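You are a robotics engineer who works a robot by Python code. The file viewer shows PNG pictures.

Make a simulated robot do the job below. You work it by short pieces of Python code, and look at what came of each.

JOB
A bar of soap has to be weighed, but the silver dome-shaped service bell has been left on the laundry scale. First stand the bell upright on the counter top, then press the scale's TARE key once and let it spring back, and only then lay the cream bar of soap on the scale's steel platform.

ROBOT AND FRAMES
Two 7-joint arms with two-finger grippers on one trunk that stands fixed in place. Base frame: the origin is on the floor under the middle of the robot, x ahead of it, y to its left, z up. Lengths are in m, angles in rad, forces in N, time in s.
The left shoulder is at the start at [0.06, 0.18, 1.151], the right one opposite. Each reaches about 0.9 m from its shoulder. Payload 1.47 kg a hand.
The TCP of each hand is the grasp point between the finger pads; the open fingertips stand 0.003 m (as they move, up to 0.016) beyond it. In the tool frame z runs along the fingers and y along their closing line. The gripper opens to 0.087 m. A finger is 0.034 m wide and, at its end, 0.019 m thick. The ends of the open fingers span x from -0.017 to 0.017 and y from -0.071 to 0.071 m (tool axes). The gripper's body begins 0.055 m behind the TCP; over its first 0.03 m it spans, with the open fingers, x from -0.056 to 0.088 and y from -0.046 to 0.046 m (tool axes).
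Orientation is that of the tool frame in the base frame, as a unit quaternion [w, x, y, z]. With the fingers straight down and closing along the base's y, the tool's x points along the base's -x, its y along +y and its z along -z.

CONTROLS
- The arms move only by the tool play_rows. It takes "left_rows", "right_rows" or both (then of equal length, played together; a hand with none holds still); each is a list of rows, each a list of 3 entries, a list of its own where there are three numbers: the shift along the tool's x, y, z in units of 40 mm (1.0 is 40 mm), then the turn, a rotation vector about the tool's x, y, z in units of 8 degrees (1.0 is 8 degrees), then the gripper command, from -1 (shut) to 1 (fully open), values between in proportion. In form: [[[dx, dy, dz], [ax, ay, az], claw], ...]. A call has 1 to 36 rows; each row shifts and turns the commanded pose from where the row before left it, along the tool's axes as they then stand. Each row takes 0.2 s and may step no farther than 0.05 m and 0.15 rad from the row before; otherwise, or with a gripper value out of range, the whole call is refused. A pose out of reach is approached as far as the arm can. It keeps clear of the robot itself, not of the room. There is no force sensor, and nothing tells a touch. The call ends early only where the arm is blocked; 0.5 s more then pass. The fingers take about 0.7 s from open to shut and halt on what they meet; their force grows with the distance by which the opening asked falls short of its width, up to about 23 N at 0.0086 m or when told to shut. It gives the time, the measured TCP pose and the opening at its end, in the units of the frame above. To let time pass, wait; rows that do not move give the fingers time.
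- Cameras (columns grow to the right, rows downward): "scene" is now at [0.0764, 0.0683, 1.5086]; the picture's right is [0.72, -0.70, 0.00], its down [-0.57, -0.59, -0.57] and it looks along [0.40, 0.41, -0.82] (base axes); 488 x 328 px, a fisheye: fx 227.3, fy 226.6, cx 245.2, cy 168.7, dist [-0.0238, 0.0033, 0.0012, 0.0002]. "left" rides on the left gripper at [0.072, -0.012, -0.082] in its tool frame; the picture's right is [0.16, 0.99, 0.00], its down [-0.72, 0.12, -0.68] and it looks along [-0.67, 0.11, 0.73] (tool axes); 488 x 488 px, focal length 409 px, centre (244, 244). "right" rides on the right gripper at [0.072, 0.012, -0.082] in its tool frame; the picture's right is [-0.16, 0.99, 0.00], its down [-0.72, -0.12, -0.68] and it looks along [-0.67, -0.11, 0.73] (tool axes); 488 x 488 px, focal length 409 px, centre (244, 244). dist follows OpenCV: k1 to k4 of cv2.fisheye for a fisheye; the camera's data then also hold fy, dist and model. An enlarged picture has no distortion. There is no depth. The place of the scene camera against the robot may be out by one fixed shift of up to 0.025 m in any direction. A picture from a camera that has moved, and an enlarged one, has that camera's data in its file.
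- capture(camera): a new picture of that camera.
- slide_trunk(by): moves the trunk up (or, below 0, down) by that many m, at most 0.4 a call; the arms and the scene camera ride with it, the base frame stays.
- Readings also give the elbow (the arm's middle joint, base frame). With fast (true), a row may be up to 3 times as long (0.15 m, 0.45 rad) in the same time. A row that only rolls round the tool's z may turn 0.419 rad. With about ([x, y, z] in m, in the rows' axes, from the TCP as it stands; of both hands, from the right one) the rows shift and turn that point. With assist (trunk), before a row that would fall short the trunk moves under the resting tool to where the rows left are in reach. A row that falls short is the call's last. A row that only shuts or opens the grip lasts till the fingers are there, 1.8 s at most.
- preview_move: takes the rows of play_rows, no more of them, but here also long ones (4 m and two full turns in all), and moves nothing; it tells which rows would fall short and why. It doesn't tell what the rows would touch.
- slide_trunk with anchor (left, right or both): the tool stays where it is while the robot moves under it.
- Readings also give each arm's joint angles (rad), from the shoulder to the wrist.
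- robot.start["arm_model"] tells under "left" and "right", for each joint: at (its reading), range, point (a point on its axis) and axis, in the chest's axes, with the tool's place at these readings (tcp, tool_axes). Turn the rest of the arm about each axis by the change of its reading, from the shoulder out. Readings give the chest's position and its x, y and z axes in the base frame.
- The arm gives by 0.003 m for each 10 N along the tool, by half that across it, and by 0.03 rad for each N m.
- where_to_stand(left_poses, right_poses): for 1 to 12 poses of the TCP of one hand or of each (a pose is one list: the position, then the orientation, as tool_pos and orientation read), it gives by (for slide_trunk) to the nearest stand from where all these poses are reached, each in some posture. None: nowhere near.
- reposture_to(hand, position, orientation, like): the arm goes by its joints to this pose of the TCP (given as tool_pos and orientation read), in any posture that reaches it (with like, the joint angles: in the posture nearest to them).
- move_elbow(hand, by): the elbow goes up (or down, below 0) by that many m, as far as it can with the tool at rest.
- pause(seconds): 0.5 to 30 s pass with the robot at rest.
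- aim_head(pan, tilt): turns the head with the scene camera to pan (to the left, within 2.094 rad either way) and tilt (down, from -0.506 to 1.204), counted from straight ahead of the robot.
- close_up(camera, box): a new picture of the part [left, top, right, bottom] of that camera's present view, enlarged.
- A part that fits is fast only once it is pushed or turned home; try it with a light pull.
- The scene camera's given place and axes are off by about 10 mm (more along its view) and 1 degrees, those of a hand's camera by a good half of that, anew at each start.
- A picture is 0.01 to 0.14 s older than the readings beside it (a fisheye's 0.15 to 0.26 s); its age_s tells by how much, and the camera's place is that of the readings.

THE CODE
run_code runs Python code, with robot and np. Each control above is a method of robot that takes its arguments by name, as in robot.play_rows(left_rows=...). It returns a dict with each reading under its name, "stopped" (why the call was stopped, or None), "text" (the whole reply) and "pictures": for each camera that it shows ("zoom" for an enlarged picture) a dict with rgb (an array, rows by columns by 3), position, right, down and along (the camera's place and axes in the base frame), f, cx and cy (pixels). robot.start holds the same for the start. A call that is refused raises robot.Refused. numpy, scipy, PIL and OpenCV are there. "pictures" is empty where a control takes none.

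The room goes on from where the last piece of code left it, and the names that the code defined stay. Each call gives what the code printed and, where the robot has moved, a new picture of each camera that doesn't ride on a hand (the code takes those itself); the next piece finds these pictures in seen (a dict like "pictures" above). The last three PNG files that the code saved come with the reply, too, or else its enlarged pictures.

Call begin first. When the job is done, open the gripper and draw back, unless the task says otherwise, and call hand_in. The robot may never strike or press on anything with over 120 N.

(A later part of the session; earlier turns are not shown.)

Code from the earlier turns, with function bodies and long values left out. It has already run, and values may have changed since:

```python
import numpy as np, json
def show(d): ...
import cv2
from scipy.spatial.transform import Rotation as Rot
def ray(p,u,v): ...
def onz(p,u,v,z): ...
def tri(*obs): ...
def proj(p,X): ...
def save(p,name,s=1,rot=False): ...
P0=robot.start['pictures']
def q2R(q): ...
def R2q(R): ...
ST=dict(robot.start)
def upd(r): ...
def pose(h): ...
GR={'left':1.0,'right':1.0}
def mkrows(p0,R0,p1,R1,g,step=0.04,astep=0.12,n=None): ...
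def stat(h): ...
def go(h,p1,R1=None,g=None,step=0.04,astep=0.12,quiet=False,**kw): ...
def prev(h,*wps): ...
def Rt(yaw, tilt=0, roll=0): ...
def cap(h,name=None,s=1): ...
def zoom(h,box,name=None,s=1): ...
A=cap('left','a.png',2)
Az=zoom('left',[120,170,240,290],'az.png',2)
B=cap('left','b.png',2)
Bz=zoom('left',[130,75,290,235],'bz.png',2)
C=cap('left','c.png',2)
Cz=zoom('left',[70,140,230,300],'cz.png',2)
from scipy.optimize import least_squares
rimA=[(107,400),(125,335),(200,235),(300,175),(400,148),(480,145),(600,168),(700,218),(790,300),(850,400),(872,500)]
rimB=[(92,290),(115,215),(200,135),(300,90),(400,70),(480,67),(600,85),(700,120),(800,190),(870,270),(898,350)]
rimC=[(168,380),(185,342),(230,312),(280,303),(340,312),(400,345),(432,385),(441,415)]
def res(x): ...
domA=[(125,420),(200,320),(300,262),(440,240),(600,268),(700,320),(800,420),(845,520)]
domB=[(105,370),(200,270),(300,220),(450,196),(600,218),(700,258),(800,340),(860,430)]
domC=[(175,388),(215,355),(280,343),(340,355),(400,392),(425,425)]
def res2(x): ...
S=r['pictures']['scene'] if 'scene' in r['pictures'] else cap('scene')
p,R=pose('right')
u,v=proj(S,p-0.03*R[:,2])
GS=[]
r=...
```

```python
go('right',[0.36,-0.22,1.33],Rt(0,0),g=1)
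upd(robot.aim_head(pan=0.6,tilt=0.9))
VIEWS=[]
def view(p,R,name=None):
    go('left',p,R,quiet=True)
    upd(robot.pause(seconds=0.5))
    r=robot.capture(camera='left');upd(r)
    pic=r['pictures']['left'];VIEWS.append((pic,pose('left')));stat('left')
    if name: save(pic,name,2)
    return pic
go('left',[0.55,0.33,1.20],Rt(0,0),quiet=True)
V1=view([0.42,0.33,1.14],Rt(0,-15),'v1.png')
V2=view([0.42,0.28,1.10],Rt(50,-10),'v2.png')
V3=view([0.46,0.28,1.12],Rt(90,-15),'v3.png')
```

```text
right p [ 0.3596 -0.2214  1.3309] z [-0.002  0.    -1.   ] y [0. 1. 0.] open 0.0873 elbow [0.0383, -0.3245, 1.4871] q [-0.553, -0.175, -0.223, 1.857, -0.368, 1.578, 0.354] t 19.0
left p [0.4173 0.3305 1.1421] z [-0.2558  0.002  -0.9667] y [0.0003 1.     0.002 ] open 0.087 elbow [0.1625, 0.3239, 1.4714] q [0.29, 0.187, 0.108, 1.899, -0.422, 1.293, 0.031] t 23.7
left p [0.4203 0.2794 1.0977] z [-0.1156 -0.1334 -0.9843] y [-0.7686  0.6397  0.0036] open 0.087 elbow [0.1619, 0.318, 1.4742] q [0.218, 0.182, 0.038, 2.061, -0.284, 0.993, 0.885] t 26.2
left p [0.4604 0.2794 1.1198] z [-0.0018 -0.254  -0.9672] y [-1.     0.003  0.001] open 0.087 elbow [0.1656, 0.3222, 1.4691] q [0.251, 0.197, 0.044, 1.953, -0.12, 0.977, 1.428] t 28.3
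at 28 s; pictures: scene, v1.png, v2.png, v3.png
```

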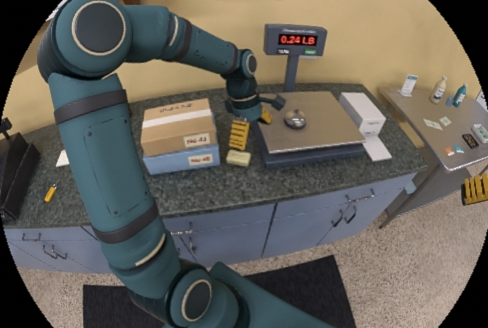

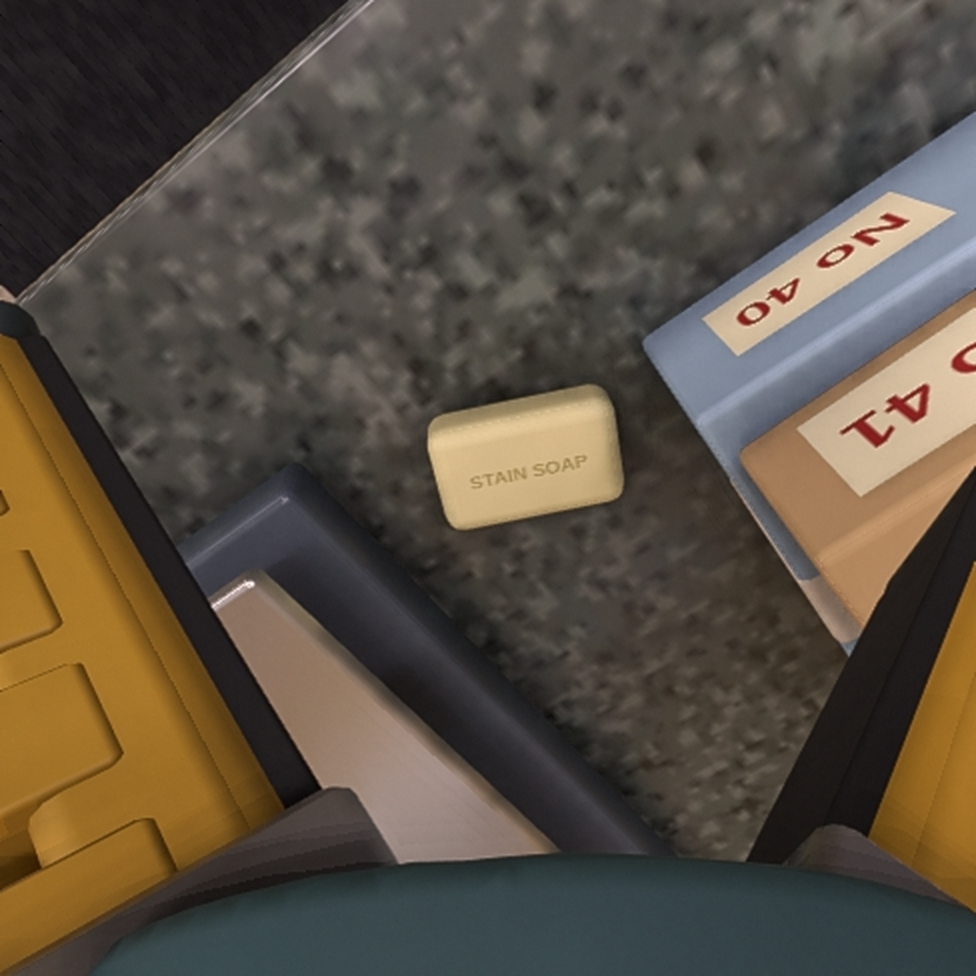

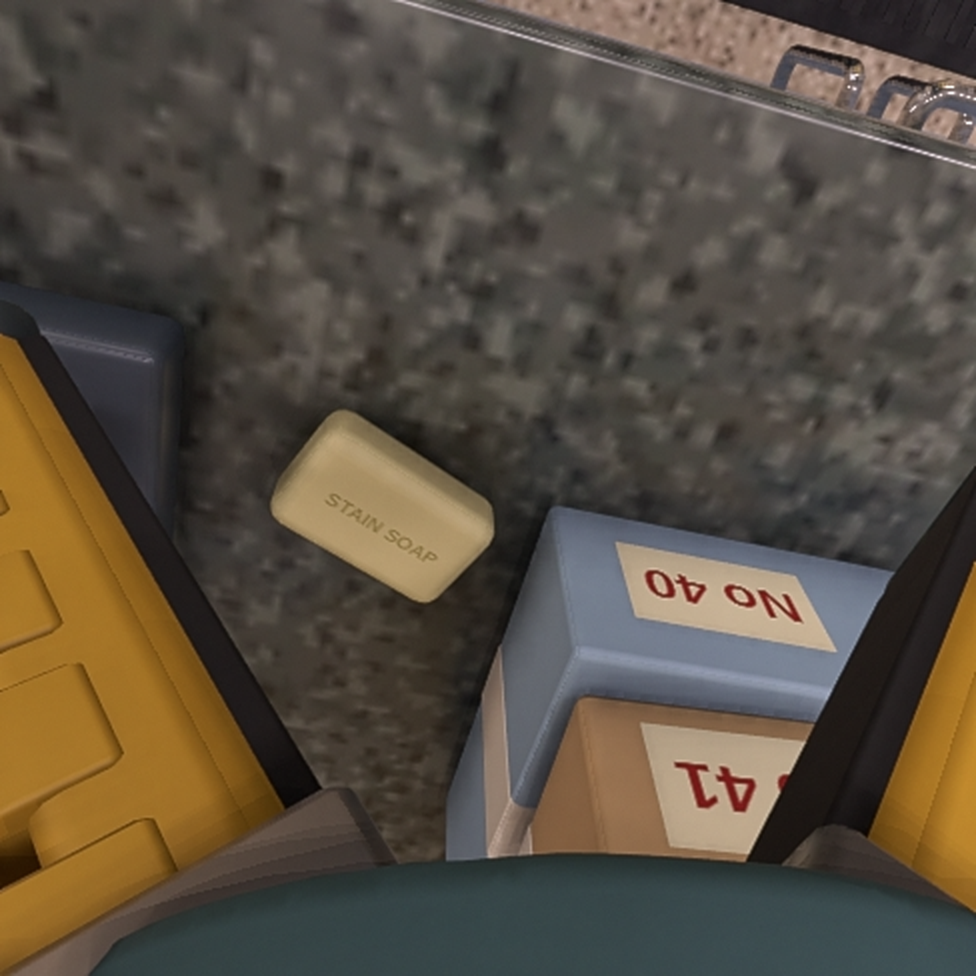

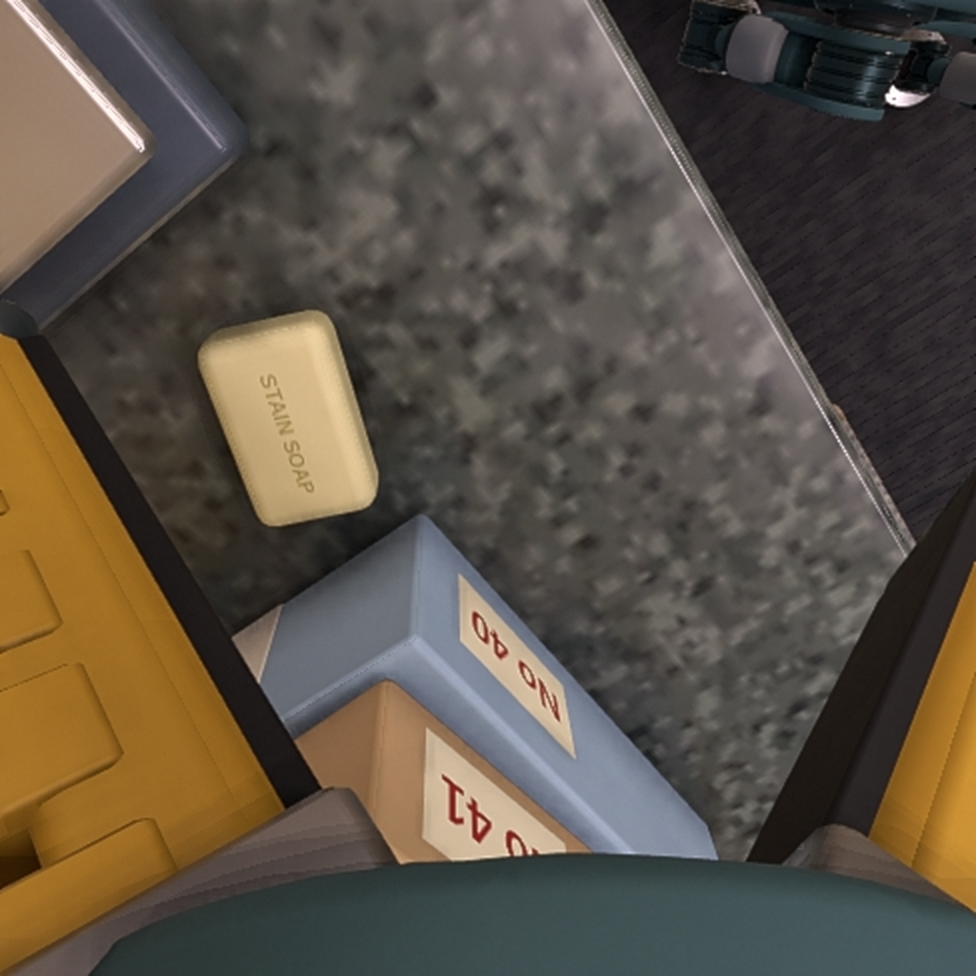

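```python
V4=view([0.36,0.30,1.02],Rt(30,5))
V5=view([0.40,0.38,1.18],Rt(-40,-20),'v5.png')
V6=view([0.36,0.28,1.22],Rt(30,-15),'v6.png')
mask=np.zeros((488,488),np.uint8)
cv2.fillPoly(mask,[np.array([(0,0),(487,0),(487,220),(372,420),(205,420),(175,385),(150,380),(25,155),(0,143)])],255)
sift=cv2.SIFT_create(contrastThreshold=0.01)
def feats(p):
    g=cv2.cvtColor(p['rgb'],cv2.COLOR_RGB2GRAY);g=cv2.createCLAHE(2.0,(4,4)).apply(g)
    return sift.detectAndCompute(g,mask)
F=[feats(v[0]) for v in VIEWS]
M=[]
bf=cv2.BFMatcher()
for i in range(len(VIEWS)):
    for j in range(i+1,len(VIEWS)):
        ms=[m for m,n in bf.knnMatch(F[i][1],F[j][1],k=2) if m.distance<0.75*n.distance]
        good=[]
        for m in ms:
            a=F[i][0][m.queryIdx].pt;b=F[j][0][m.trainIdx].pt
            X,e=tri((VIEWS[i][0],*a),(VIEWS[j][0],*b))
            if max(e)<0.008 and 0.87<X[2]<1.1: good.append((i,j,a,b,X))
        M+=good
        if good: print(i,j,len(ms),len(good),np.median([g[4][2] for g in good]))
```

```text
left p [0.361  0.299  1.0198] z [ 0.0769  0.0372 -0.9963] y [-0.5005  0.8657 -0.0063] open 0.087 elbow [0.1368, 0.3258, 1.4759] q [0.281, 0.126, -0.007, 2.436, -0.764, 0.513, 0.887] t 31.4
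left p [0.3988 0.3798 1.1825] z [-0.2652  0.2216 -0.9384] y [0.6399 0.7685 0.0006] open 0.087 elbow [0.1329, 0.3183, 1.4811] q [0.286, 0.108, 0.103, 1.89, -0.63, 1.389, -0.63] t 34.5
left p [0.3603 0.2796 1.2192] z [-0.2209 -0.1262 -0.9671] y [-0.495   0.8689 -0.0003] open 0.087 elbow [0.0764, 0.3049, 1.4973] q [0.215, -0.059, 0.119, 1.993, -0.229, 1.417, 0.52] t 37.7
0 1 556 536 0.8930863571161118
0 2 401 383 0.9016834386414393
0 3 215 200 0.8990141408579273
0 4 610 574 0.9183792015408221
0 5 726 693 0.8965596792029018
1 2 473 448 0.9018884448566113
1 3 278 258 0.9062553812757612
1 4 378 363 0.9034189582621681
1 5 655 594 0.8973096764229181
2 3 121 98 0.9048499919315101
2 4 404 376 0.9073761912857199
2 5 487 458 0.9027872507675734
3 4 134 125 0.9014392545940991
3 5 274 261 0.9025940280851272
4 5 496 468 0.9074136245364371
at 38 s; pictures: scene, v5.png, v6.png
```

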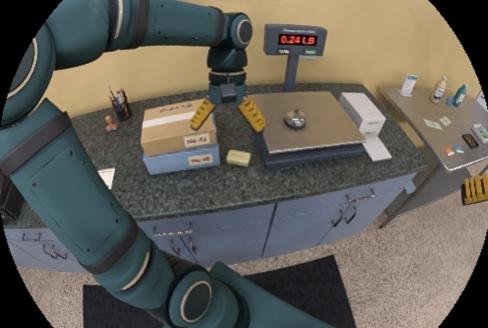

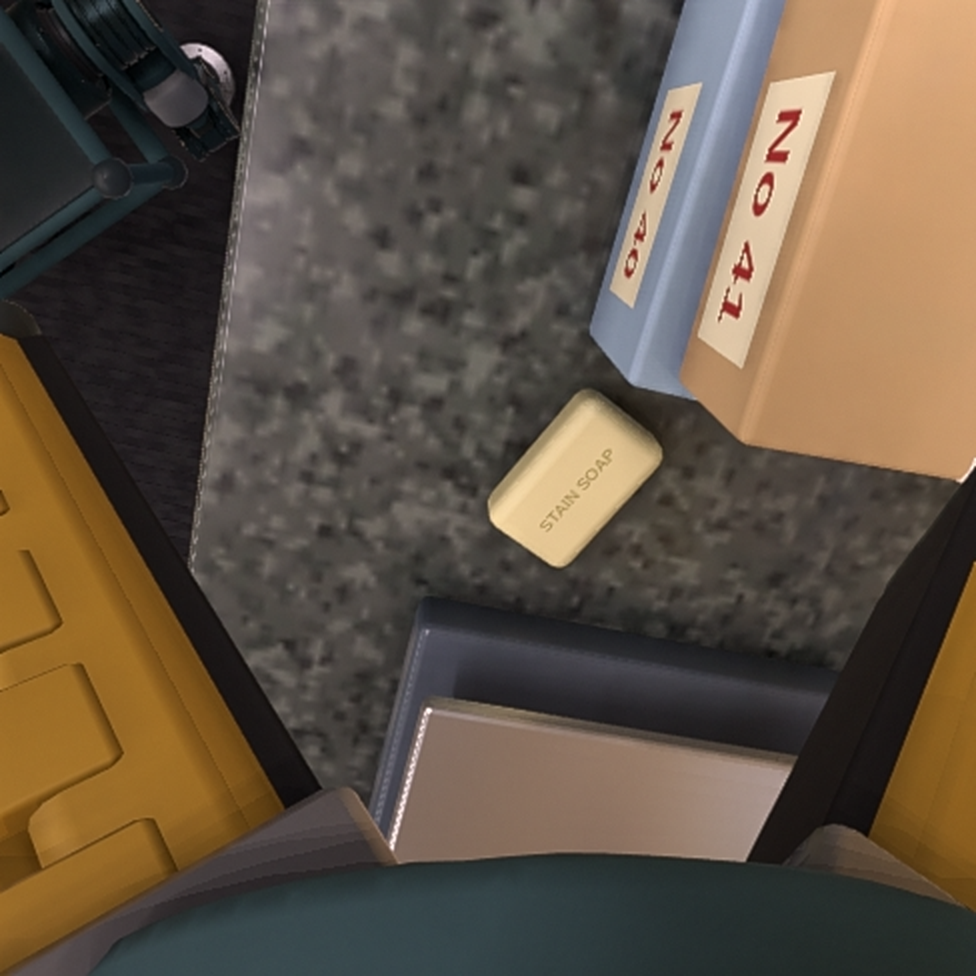

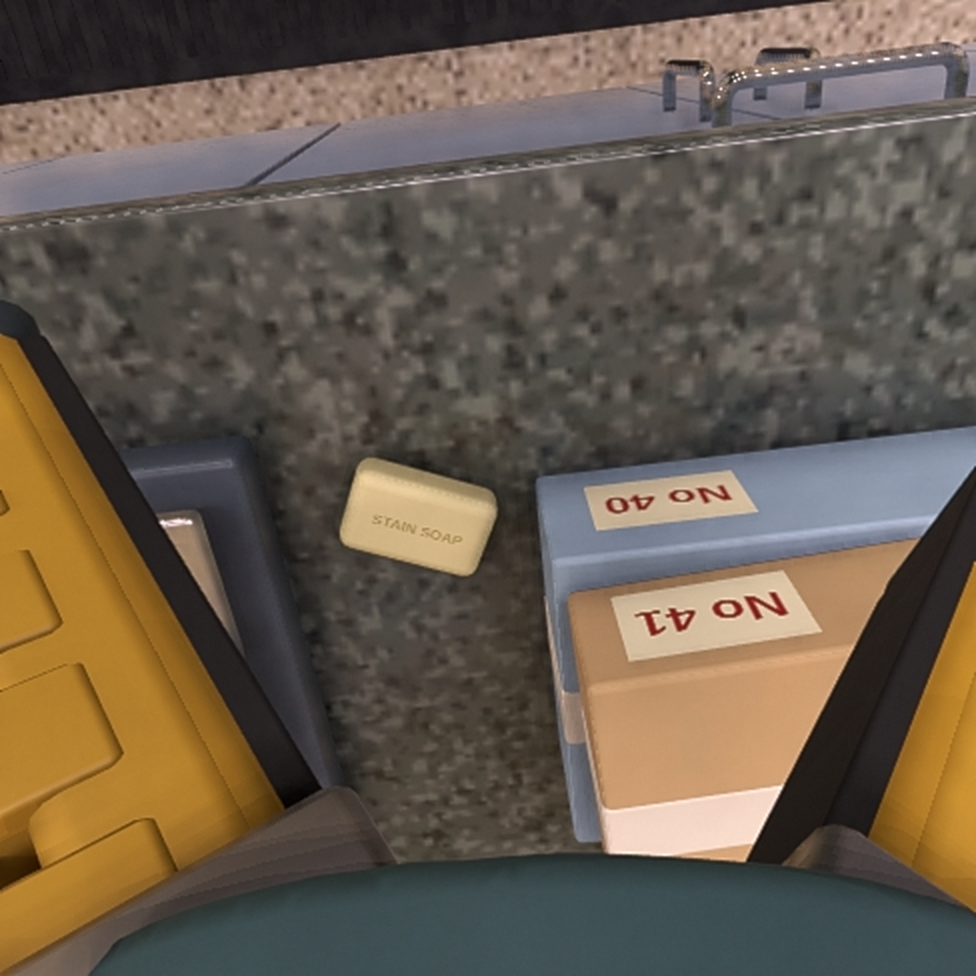

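```python
def camR(p):
    Rm=np.stack([p['right'],p['down'],p['along']],1);U,_,Vt=np.linalg.svd(Rm);return U@Vt
def corr(p,m,d=None):
    Rm=camR(p);q=dict(p)
    pos=np.array(p['position'])+Rm@m[:3];Rn=Rm@Rot.from_rotvec(m[3:6]).as_matrix()
    if d is not None: pos=pos+d[:3];Rn=Rot.from_rotvec(d[3:6]).as_matrix()@Rn
    q['position']=pos;q['right'],q['down'],q['along']=Rn.T;return q
MM=[m for m in M if m[4][2]<0.935]
I=np.array([m[0] for m in MM]);J=np.array([m[1] for m in MM]);UA=np.array([m[2] for m in MM])+0.0;UB=np.array([m[3] for m in MM])+0.0
nv=len(VIEWS)
def resid(x,sel,prior=True):
    cams=[corr(VIEWS[k][0],x[:6],x[7+6*k:13+6*k]) for k in range(nv)]
    Ps=np.array([c['position'] for c in cams]);Rs=np.array([camR(c) for c in cams])
    def bp(idx,U):
        d=np.einsum('nij,nj->ni',Rs[idx],np.c_[(U+0.5-244)/408.9,np.ones(len(U))]);return Ps[idx]+d*((x[6]-Ps[idx][:,2])/d[:,2])[:,None]
    e=(bp(I[sel],UA[sel])-bp(J[sel],UB[sel]))[:,:2]
    if not prior: return e
    return np.r_[e.ravel()/0.001,x[:3]/0.005,x[3:6]/0.01,(x[7:].reshape(-1,6)/np.array([.001]*3+[.003]*3)).ravel()]
x=np.r_[np.zeros(6),0.9,np.zeros(6*nv)];sel=np.ones(len(MM),bool)
for it in range(3):
    s=least_squares(resid,x,args=(sel,),loss='soft_l1' if it==0 else 'linear',x_scale=0.001);x=s.x
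    e=np.linalg.norm(resid(x,np.ones(len(MM),bool),False),axis=1);sel=e<0.0012
    print(x[:7],sel.sum(),np.median(e))
print(x[7:].reshape(-1,6));cov=np.linalg.inv(s.jac.T@s.jac);print(np.sqrt(np.diag(cov))[:7])
MNT=x[:6].copy();ZC=x[6]
VC=[corr(VIEWS[k][0],x[:6],x[7+6*k:13+6*k]) for k in range(nv)]
cc=lambda p:corr(p,MNT)
print('knob',tri((cc(Az),434/2,822/2),(cc(Bz),449/2,845/2),(cc(Cz),420/2,845/2)))
print('far left',tri((cc(A),811/2,578/2),(cc(B),746/2,536/2),(cc(P0['left']),216,261)))
print('near left',tri((VC[0],256/2,579/2),(VC[2],148/2,150/2),(VC[4],431/2,707/2),(VC[5],195/2,519/2)))
print('soap S',tri((VC[0],475/2,483/2),(VC[1],331/2,499/2),(VC[2],268/2,381/2),(VC[4],546/2,526/2),(VC[5],377/2,520/2)))
print('soap P',tri((VC[0],582/2,461/2),(VC[1],431/2,559/2),(VC[2],306/2,488/2),(VC[4],608/2,455/2),(VC[5],457/2,541/2)))
print('blue corner',tri((VC[0],644/2,343/2),(VC[1],555/2,507/2),(VC[2],422/2,514/2),(VC[4],590/2,333/2)))
print('tan top corner',tri((VC[4],746/2,442/2),(VC[5],588/2,688/2),(VC[0],815/2,560/2)))
def rimfit(rims,x0):
    def res(x):
        return [np.hypot(*(onz(cc(p),u/2,v/2,x[2])[:2]-x[:2]))-x[3] for p,rim in rims for u,v in rim]
    s=least_squares(res,x0);print(s.x,np.std(s.fun));return s.x
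rimfit(((Az,rimA[1:-1]),(Bz,rimB[1:-1]),(C,rimC[1:-1])),[0.74,0.26,0.98,0.04])
rimfit(((Az,domA),(Bz,domB),(C,domC)),[0.74,0.26,0.98,0.04])
print('edge',onz(VC[5],0,228/2,ZC),onz(VC[5],975/2,112/2,ZC))
```

```text
[-0.0057  0.0033  0.2347  0.0022 -0.0001  0.0019  1.0014] 5735 1.6755166124113534e-05
[-0.0047  0.0069  0.0408  0.0063 -0.0023  0.0066  0.934 ] 5611 0.00020806012930695328
[-0.0046  0.0001  0.0116  0.0029 -0.0009  0.0024  0.9079] 5570 0.0002247760548059834
[[-0.0015 -0.0012  0.0004  0.0001  0.0009 -0.0005]
 [ 0.0001  0.0007  0.0015  0.0011  0.0011  0.0009]
 [-0.0007 -0.0012  0.0007  0.0006  0.0009  0.0008]
 [ 0.0004  0.      0.0023  0.0003 -0.0005 -0.0002]
 [-0.0002  0.0013 -0.0018 -0.0012  0.0007 -0.001 ]
 [ 0.0019  0.0004 -0.0032 -0.0014  0.0001  0.    ]]
[0.001  0.0015 0.0028 0.0014 0.0033 0.0052 0.0029]
knob (array([0.738 , 0.2647, 1.0465]), [0.0016, 0.001, 0.0009])
far left (array([0.7908, 0.5044, 0.9839]), [0.0045, 0.0024, 0.0055])
near left (array([0.5472, 0.2695, 0.9841]), [0.0001, 0.0003, 0.0008, 0.0005])
soap S (array([0.5249, 0.3468, 0.9343]), [0.0003, 0.0005, 0.0004, 0.0004, 0.0002])
soap P (array([0.5093, 0.3876, 0.9352]), [0.0003, 0.0003, 0.0005, 0.0005, 0.0004])
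blue corner (array([0.4643, 0.408 , 0.9103]), [0.0005, 0.0005, 0.0004, 0.0005])
tan top corner (array([0.4742, 0.4242, 1.0557]), [0.0006, 0.0003, 0.0004])
[0.7372 0.2639 0.992  0.0404] 0.0009358085009330828
[0.7371 0.2643 1.0053 0.0381] 0.0009255763867788927
edge [0.5155 0.1294 0.9079] [0.2038 0.4459 0.9079]
at 38 s; pictures: none, as the robot has not moved
```

```python
EX=[A,B,C]
def zpt(zp,p,u,v):
    o,d=ray(zp,u,v);return proj(p,o+d)
KN=[zpt(Az,A,434/2,822/2),zpt(Bz,B,449/2,845/2),zpt(Cz,C,420/2,845/2)]
def resid(x,sel,prior=True):
    cams=[corr(VIEWS[k][0],x[:6],x[7+6*k:13+6*k]) for k in range(nv)]
    Ps=np.array([c['position'] for c in cams]);Rs=np.array([camR(c) for c in cams])
    idx=I[sel];U=UA[sel]
    d=np.einsum('nij,nj->ni',Rs[idx],np.c_[(U+0.5-244)/408.9,np.ones(len(U))]);X=Ps[idx]+d*((x[6]-Ps[idx][:,2])/d[:,2])[:,None]
    c=np.einsum('nji,nj->ni',Rs[J[sel]],X-Ps[J[sel]])
    e=c[:,:2]/c[:,2:]*408.9+244-(UB[sel]+0.5)
    if not prior: return e
    ex=[corr(EX[k],x[:6],x[7+6*(nv+k):13+6*(nv+k)]) for k in range(3)]
    K,_=tri(*[(ex[k],*KN[k]) for k in range(3)])
    ek=np.concatenate([proj(ex[k],K)-KN[k] for k in range(3)])
    return np.r_[e.ravel()/1.5,ek/0.7,x[:3]/0.004,x[3:6]/0.008,(x[7:].reshape(-1,6)/np.array([.0012]*3+[.003]*3)).ravel()]
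x=np.r_[np.zeros(6),0.9,np.zeros(6*(nv+3))]
for it in range(3):
    s=least_squares(resid,x,args=(sel,),x_scale=0.001);x=s.x
    e=np.linalg.norm(resid(x,np.ones(len(MM),bool),False),axis=1);sel=e<1.2
    print(x[:7],sel.sum(),np.median(e))
print(x[7:].reshape(-1,6));cov=np.linalg.inv(s.jac.T@s.jac);print(np.sqrt(np.diag(cov))[:7])
MNT=x[:6].copy();ZC=x[6]
VC=[corr(VIEWS[k][0],x[:6],x[7+6*k:13+6*k]) for k in range(nv)]
print('knob',tri((cc(Az),434/2,822/2),(cc(Bz),449/2,845/2),(cc(Cz),420/2,845/2)))
print('far left',tri((cc(A),811/2,578/2),(cc(B),746/2,536/2),(cc(P0['left']),216,261)))
print('near left',tri((VC[0],256/2,579/2),(VC[2],148/2,150/2),(VC[4],431/2,707/2),(VC[5],195/2,519/2)))
print('soap S',tri((VC[0],475/2,483/2),(VC[1],331/2,499/2),(VC[2],268/2,381/2),(VC[4],546/2,526/2),(VC[5],377/2,520/2)))
print('soap P',tri((VC[0],582/2,461/2),(VC[1],431/2,559/2),(VC[2],306/2,488/2),(VC[4],608/2,455/2),(VC[5],457/2,541/2)))
print('blue corner',tri((VC[0],644/2,343/2),(VC[1],555/2,507/2),(VC[2],422/2,514/2),(VC[4],590/2,333/2)))
print('tan top corner',tri((VC[4],746/2,442/2),(VC[5],588/2,688/2),(VC[0],815/2,560/2)))
rimfit(((Az,rimA[1:-1]),(Bz,rimB[1:-1]),(C,rimC[1:-1])),[0.74,0.26,0.98,0.04])
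rimfit(((Az,domA),(Bz,domB),(C,domC)),[0.74,0.26,0.98,0.04])
print('edge',onz(VC[5],0,228/2,ZC),onz(VC[5],975/2,112/2,ZC))
```

```text
[-0.0045 -0.0011  0.0029  0.0027 -0.0004  0.0015  0.9021] 5513 0.24339910044562096
[-0.0046 -0.0012  0.0029  0.0026 -0.0002  0.0009  0.9021] 5512 0.24260241472624083
[-0.0046 -0.0012  0.0029  0.0026 -0.0002  0.0009  0.9021] 5511 0.24243782603502465
[[ 0.     -0.0015  0.0007 -0.0002  0.0005 -0.0006]
 [ 0.0006  0.001   0.0004  0.0007  0.0009  0.0008]
 [-0.0009 -0.0005  0.0002  0.0001  0.0007  0.0009]
 [ 0.0002  0.0004 -0.0009  0.0004  0.0001 -0.0002]
 [-0.0004  0.0009 -0.0004 -0.001  -0.0002 -0.0009]
 [ 0.0006 -0.0004  0.     -0.0016 -0.0004 -0.0001]
 [-0.0002  0.0008 -0.0003  0.0011  0.0008  0.0011]
 [ 0.0003 -0.0004  0.0001 -0.0003 -0.0004 -0.0007]
 [-0.0001 -0.0003  0.0002 -0.0004 -0.0001 -0.0004]]
[0.0011 0.0016 0.0027 0.0014 0.0031 0.0048 0.0032]
knob (array([0.7371, 0.2631, 1.0461]), [0.0015, 0.001, 0.0007])
far left (array([0.7875, 0.5049, 0.9853]), [0.0041, 0.001, 0.0047])
near left (array([0.551 , 0.2665, 0.9814]), [0.0001, 0.0003, 0.0008, 0.0005])
soap S (array([0.5277, 0.3469, 0.9296]), [0.0003, 0.0005, 0.0004, 0.0004, 0.0002])
soap P (array([0.5114, 0.3894, 0.9305]), [0.0003, 0.0003, 0.0005, 0.0005, 0.0004])
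blue corner (array([0.4645, 0.4105, 0.9046]), [0.0005, 0.0005, 0.0005, 0.0005])
tan top corner (array([0.4746, 0.4273, 1.056 ]), [0.0005, 0.0002, 0.0004])
[0.7369 0.2622 0.9885 0.0413] 0.0009919521044366773
[0.7366 0.2627 1.0027 0.0391] 0.0008357987278680098
edge [0.5183 0.1205 0.9021] [0.1934 0.4495 0.9021]
at 38 s; pictures: none, as the robot has not moved
```

```python
go('left',[0.55,0.26,1.22],Rt(30,10),quiet=True)
D1=view([0.70,0.24,1.22],Rt(35,30),'d1.png')
D2=view([0.68,0.38,1.20],Rt(0,35),'d2.png')
```

```text
left p [0.6991 0.2418 1.2227] z [ 0.411   0.2929 -0.8633] y [-0.5786  0.8156  0.0013] open 0.087 elbow [0.2932, 0.2588, 1.4233] q [-0.058, 0.588, 0.127, 1.267, -0.89, 1.066, 1.054] t 40.8
left p [0.6785 0.3792 1.2002] z [ 0.5759 -0.0044 -0.8175] y [ 0.0031  1.     -0.0032] open 0.087 elbow [0.2345, 0.3662, 1.4175] q [0.506, 0.461, 0.407, 1.398, -0.543, 0.691, -0.002] t 42.9
at 43 s; pictures: scene, d1.png, d2.png
```

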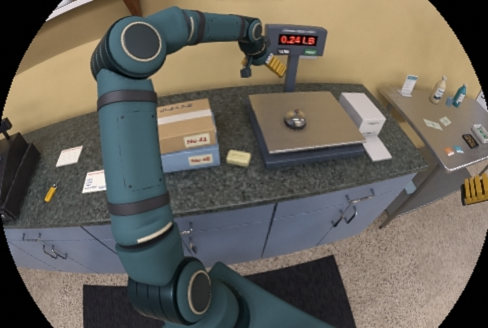

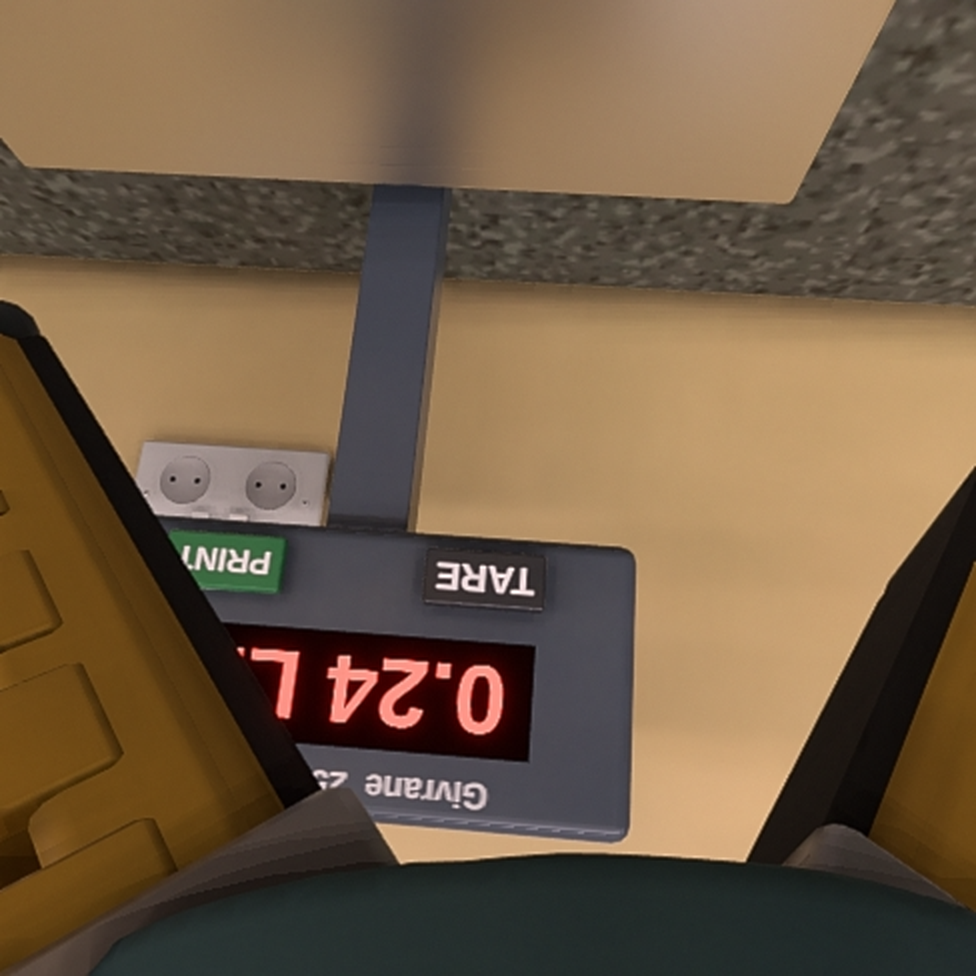

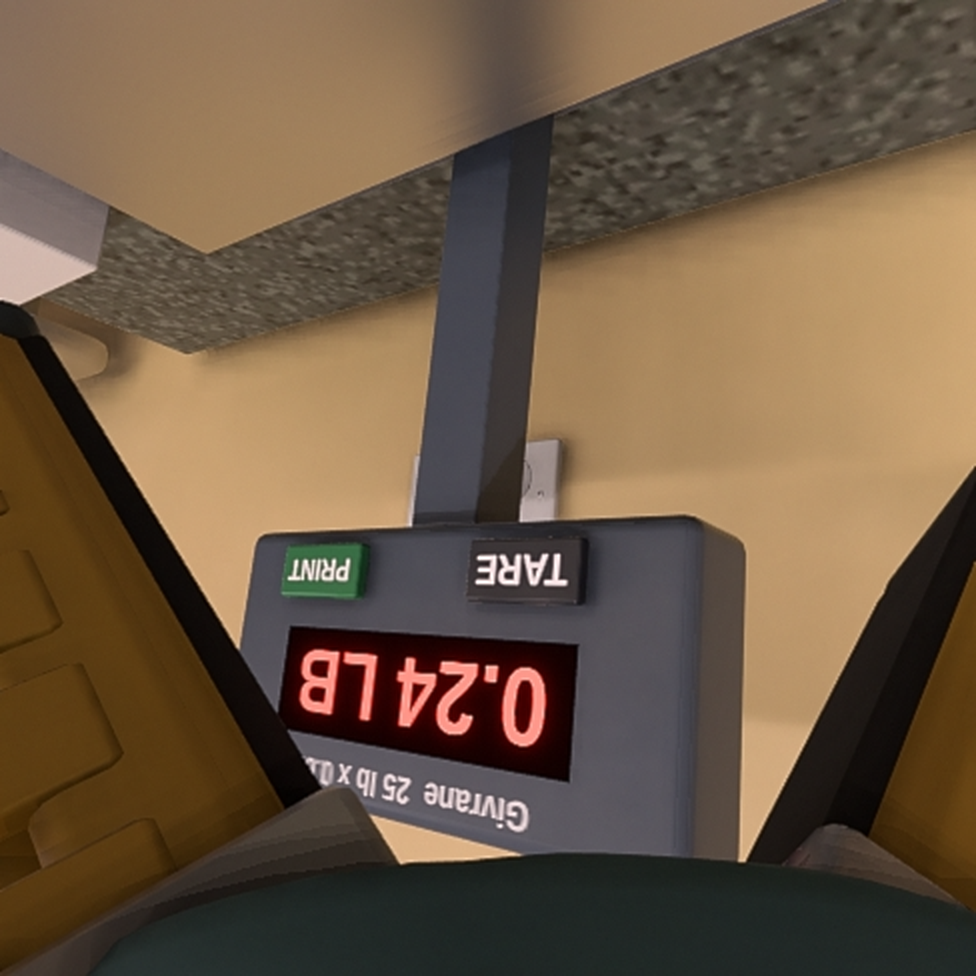

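```python
d1,d2=cc(D1),cc(D2)
def t2(n,a,b):
    X,e=tri((d1,a[0]/2,a[1]/2),(d2,b[0]/2,b[1]/2));print(n,X,e);return X
k1=t2('key TL',(543,608),(576,601));k2=t2('key TR',(424,600),(467,598));k3=t2('key BL',(546,556),(580,540));k4=t2('key BR',(427,549),(471,543))
s1=t2('scr BL',(535,646),(579,644));s2=t2('scr TL',(528,762),(569,781));s3=t2('dot',(441,672),(486,675))
t2('print BL',(281,538),(362,544))
t2('plat far right',(24,167),(208,254))
print('far left',tri((cc(A),811/2,578/2),(cc(B),746/2,536/2),(d1,794/2,203/2)))
print('far right',tri((cc(C),538/2,753/2),(d1,24/2,167/2),(d2,208/2,254/2)))
KEY=(k1+k2+k3+k4)/4;print(KEY)
bell=np.array([0.737,0.2628,0.983])
prev('left',([0.70,0.26,1.12],Rt(10,0)),(bell+[0,0,0.10],Rt(10,0)),(bell+[0,0,0.02],Rt(10,0)))
prev('left',([0.70,0.26,1.12],Rt(10,10)),(bell+[0,0,0.10],Rt(10,10)),(bell+[0,0,0.02],Rt(10,10)))
```

```text
key TL [0.8776 0.4347 1.1963] [0.0, 0.0]
key TR [0.916  0.3976 1.1962] [0.0001, 0.0001]
key BL [0.8775 0.4346 1.1729] [0.0003, 0.0003]
key BR [0.917  0.3971 1.1729] [0.0, 0.0]
scr BL [0.885  0.4387 1.2119] [0.0003, 0.0003]
scr TL [0.8846 0.4382 1.2614] [0.0004, 0.0004]
dot [0.9118 0.4078 1.2267] [0.0003, 0.0003]
print BL [0.9673 0.3501 1.1717] [0.0002, 0.0002]
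plat far right [1.0784 0.226  0.9813] [0.0004, 0.0004]
far left (array([0.7874, 0.5025, 0.9889]), [0.0015, 0.0019, 0.0006])
far right (array([1.0762, 0.226 , 0.983 ]), [0.0008, 0.0003, 0.001])
[0.897  0.416  1.1846]
every row is in reach
every row is in reach
at 43 s; pictures: scene
```

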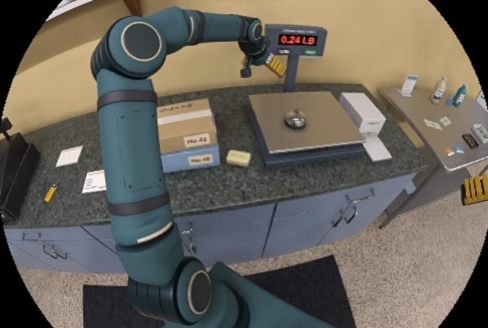

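```python
for (z,(p,R),op),pts in zip(GS,[[(178,645),(840,646),(203,625),(815,625),(415,360),(618,362)],[(243,675),(776,677),(265,652),(752,655),(362,450),(675,480)],[(452,700),(570,699),(512,650),(512,675)]]):
    out=[]
    for u,v in pts:
        o,d=ray(z,u/2,v/2);o=R.T@(o-p);d=R.T@d;X=o+d*(0.016-o[0])/d[0];out.append(X[1:].round(4).tolist())
    print(op,out)
RB=Rt(15,0)
go('left',[0.68,0.28,1.16],Rt(15,10),quiet=True)
go('left',bell+[0,0,0.10],RB,step=0.025)
H1=view(bell+[0,0,0.10],RB,'h1.png')
print(proj(cc(H1),[0.737,0.2628,1.046])*2)
S=cap('scene');u,v=proj(S,bell+[0,0,0.06]);zoom('scene',[u-45,v-45,u+45,v+45],'h1s.png',2);
```

```text
0.0867 [[0.0547, 0.0006], [-0.0666, 0.0005], [0.0501, -0.0032], [-0.0618, -0.0035], [0.0118, -0.0529], [-0.0244, -0.0526]]
0.0749 [[0.0429, 0.0065], [-0.0552, 0.0066], [0.0388, 0.002], [-0.0506, 0.0023], [0.0212, -0.0363], [-0.0353, -0.0309]]
0.0 [[0.0044, 0.0113], [-0.0174, 0.011], [-0.0065, 0.0016], [-0.0066, 0.0064]]
left p [0.7357 0.2632 1.0816] z [ 0.0017  0.0022 -1.    ] y [-0.2558  0.9667  0.0017] open 0.087 elbow [0.3983, 0.2564, 1.2687] q [0.126, 1.086, 0.258, 0.588, -0.585, 1.494, 0.307] t 46.4
left p [0.7369 0.2631 1.0821] z [-0.0042  0.0014 -1.    ] y [-0.2656  0.9641  0.0025] open 0.087 elbow [0.3998, 0.2551, 1.265] q [0.119, 1.105, 0.258, 0.546, -0.581, 1.518, 0.304] t 47.7
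[518.8679 327.6346]
at 48 s; pictures: scene, h1.png, h1s.png
```

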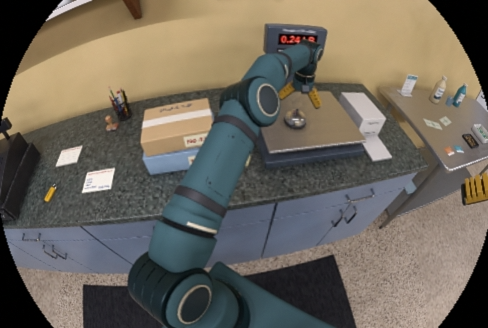

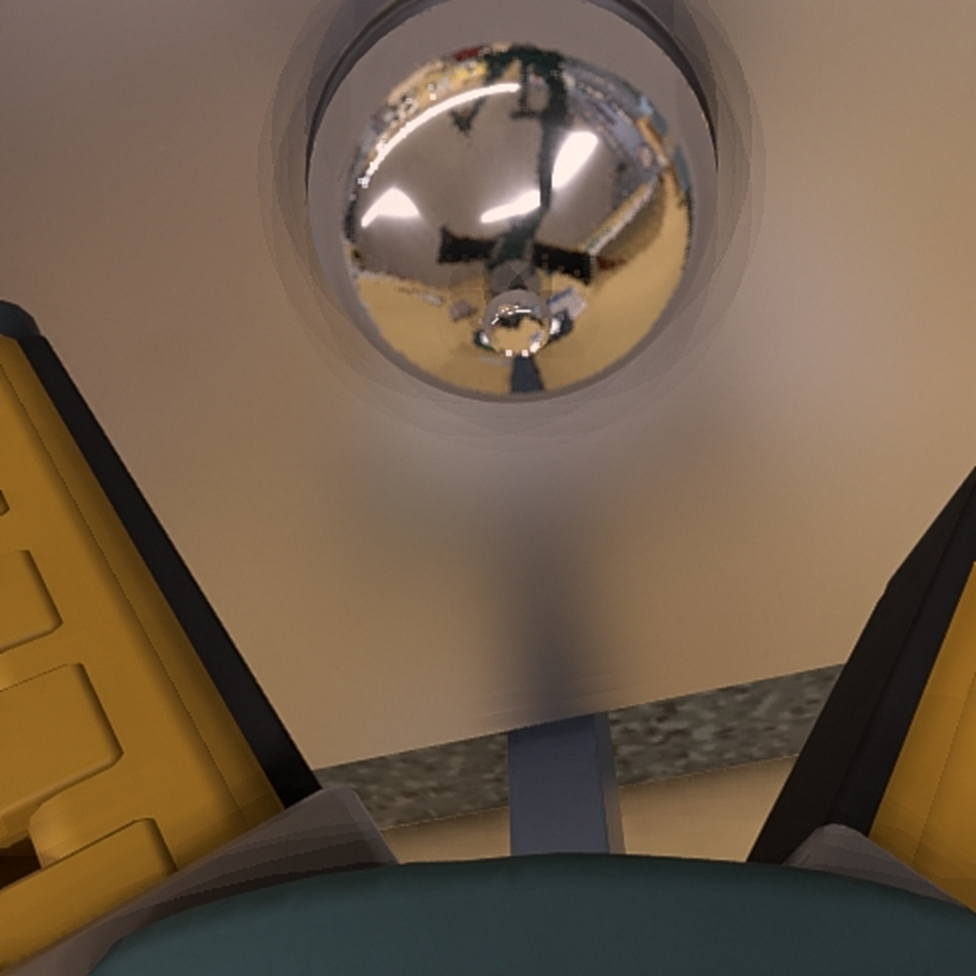

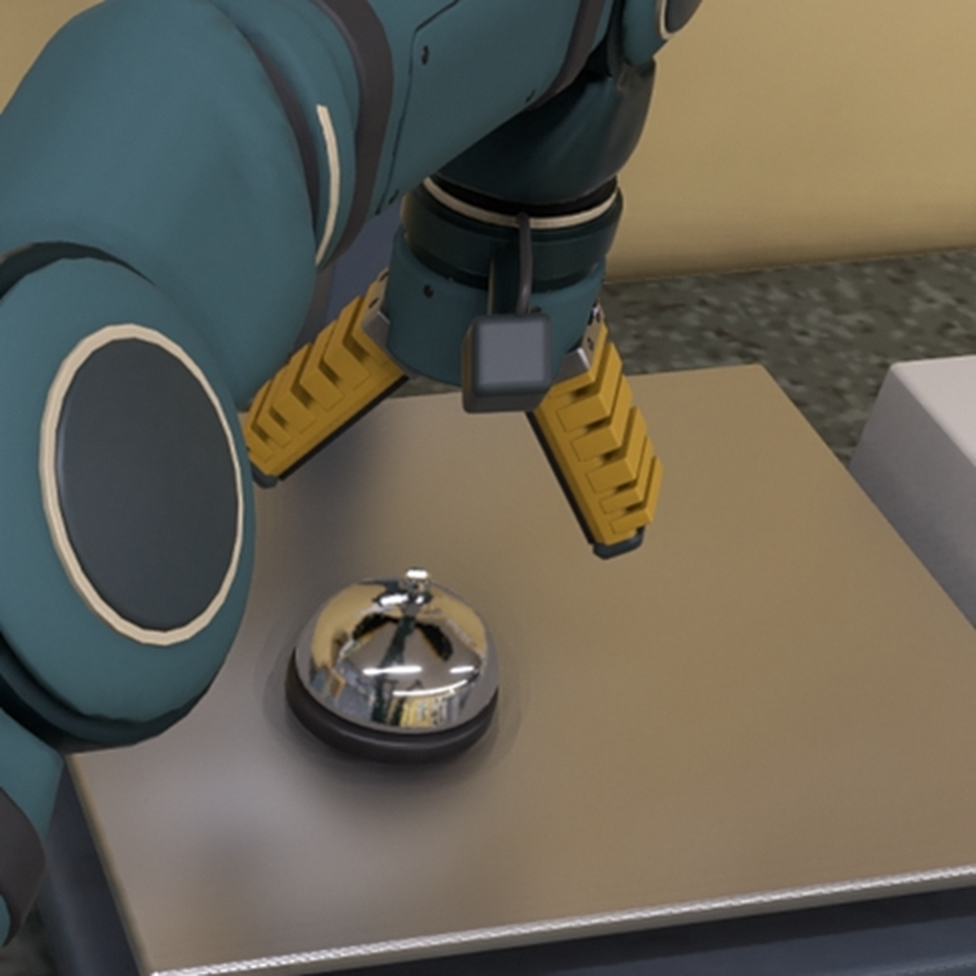

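```python
go('left',[0.737,0.2628,1.035],RB,step=0.015)
H2=view([0.737,0.2628,1.007],RB,'h2.png')
print(proj(cc(H2),[0.737,0.2628,1.046])*2)
S=cap('scene');u,v=proj(S,bell+[0,0,0.04]);zoom('scene',[u-35,v-35,u+35,v+35],'h2s.png',2);
```

```text
left p [0.7369 0.2625 1.0348] z [ 0.0032  0.0065 -1.    ] y [-0.2579  0.9661  0.0054] open 0.087 elbow [0.402, 0.2651, 1.2568] q [0.152, 1.11, 0.244, 0.668, -0.585, 1.389, 0.33] t 49.0
left p [0.7377 0.2619 1.0063] z [ 0.0008 -0.0059 -1.    ] y [-0.2577  0.9662 -0.0059] open 0.087 elbow [0.4048, 0.2671, 1.2438] q [0.169, 1.141, 0.241, 0.681, -0.578, 1.344, 0.328] t 50.2
[544.1487 742.6811]
at 50 s; pictures: scene, h2.png, h2s.png
```

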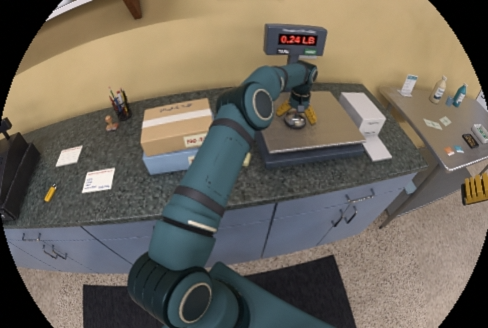

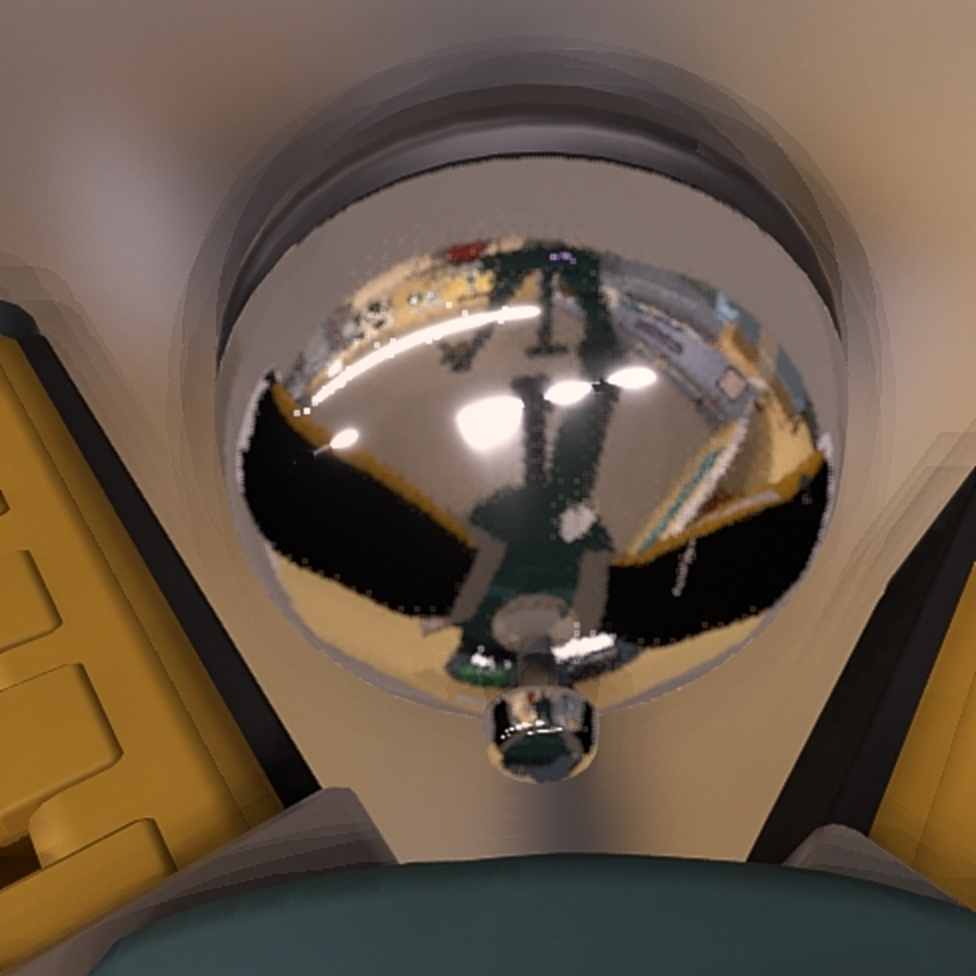

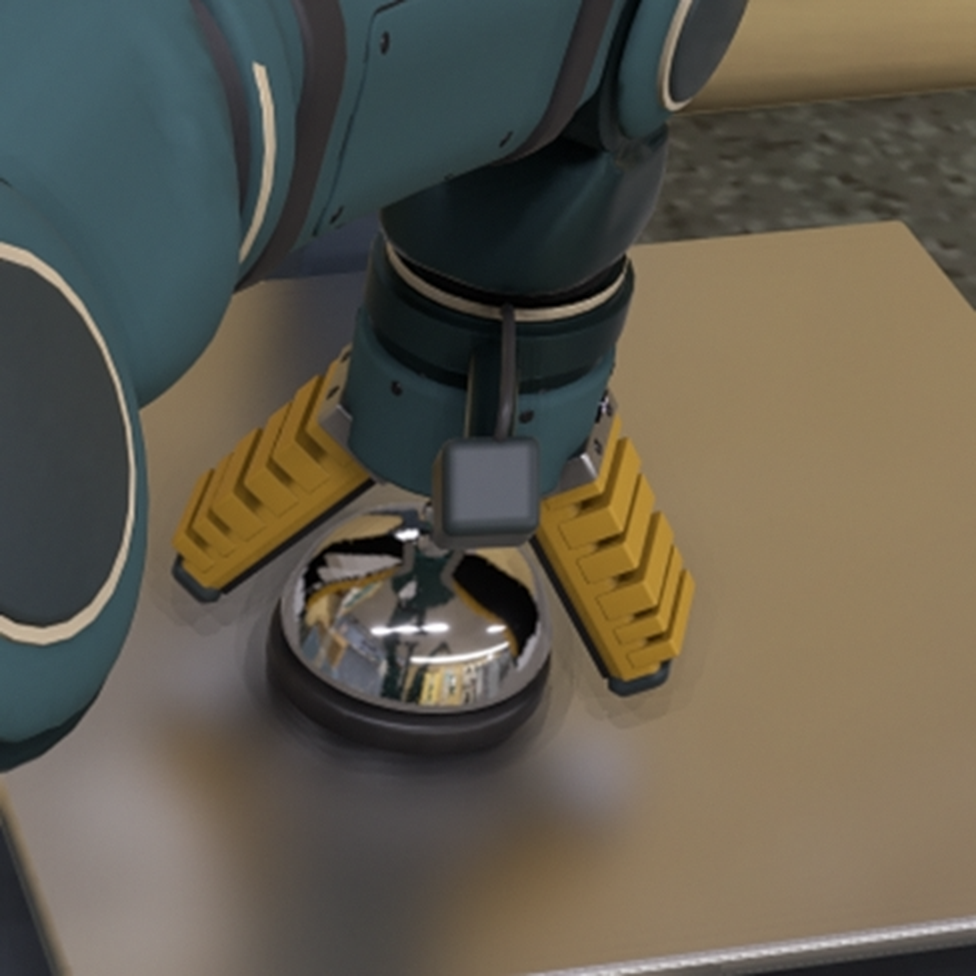

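```python
def grip(h,g,n=3):
    g0=GR[h];rows=[[[0,0,0],[0,0,0],float(g0+(g-g0)*(i+1)/n)] for i in range(n)]
    GR[h]=g;r=upd(robot.play_rows(**{h+'_rows':rows}));
    if r['stopped']:print(r['stopped'])
    upd(robot.pause(seconds=0.6));stat(h)
grip('left',0.66,2)
cap('left','h3.png',2)
grip('left',0.2,3)
cap('left','h4.png',2)
zoom('scene',[u-35,v-45,u+35,v+25],'h4s.png',2);
```

```text
left p [0.7378 0.2619 1.0063] z [ 0.0008 -0.0059 -1.    ] y [-0.2577  0.9662 -0.0059] open 0.0736 elbow [0.4048, 0.2671, 1.2438] q [0.169, 1.141, 0.241, 0.681, -0.578, 1.346, 0.328] t 52.0
left p [0.7379 0.2635 1.008 ] z [ 0.0025 -0.0037 -1.    ] y [-0.2577  0.9662 -0.0042] open 0.0644 elbow [0.4048, 0.2674, 1.2429] q [0.168, 1.141, 0.241, 0.679, -0.579, 1.347, 0.328] t 53.8
at 54 s; pictures: scene, h3.png, h4.png, h4s.png
```

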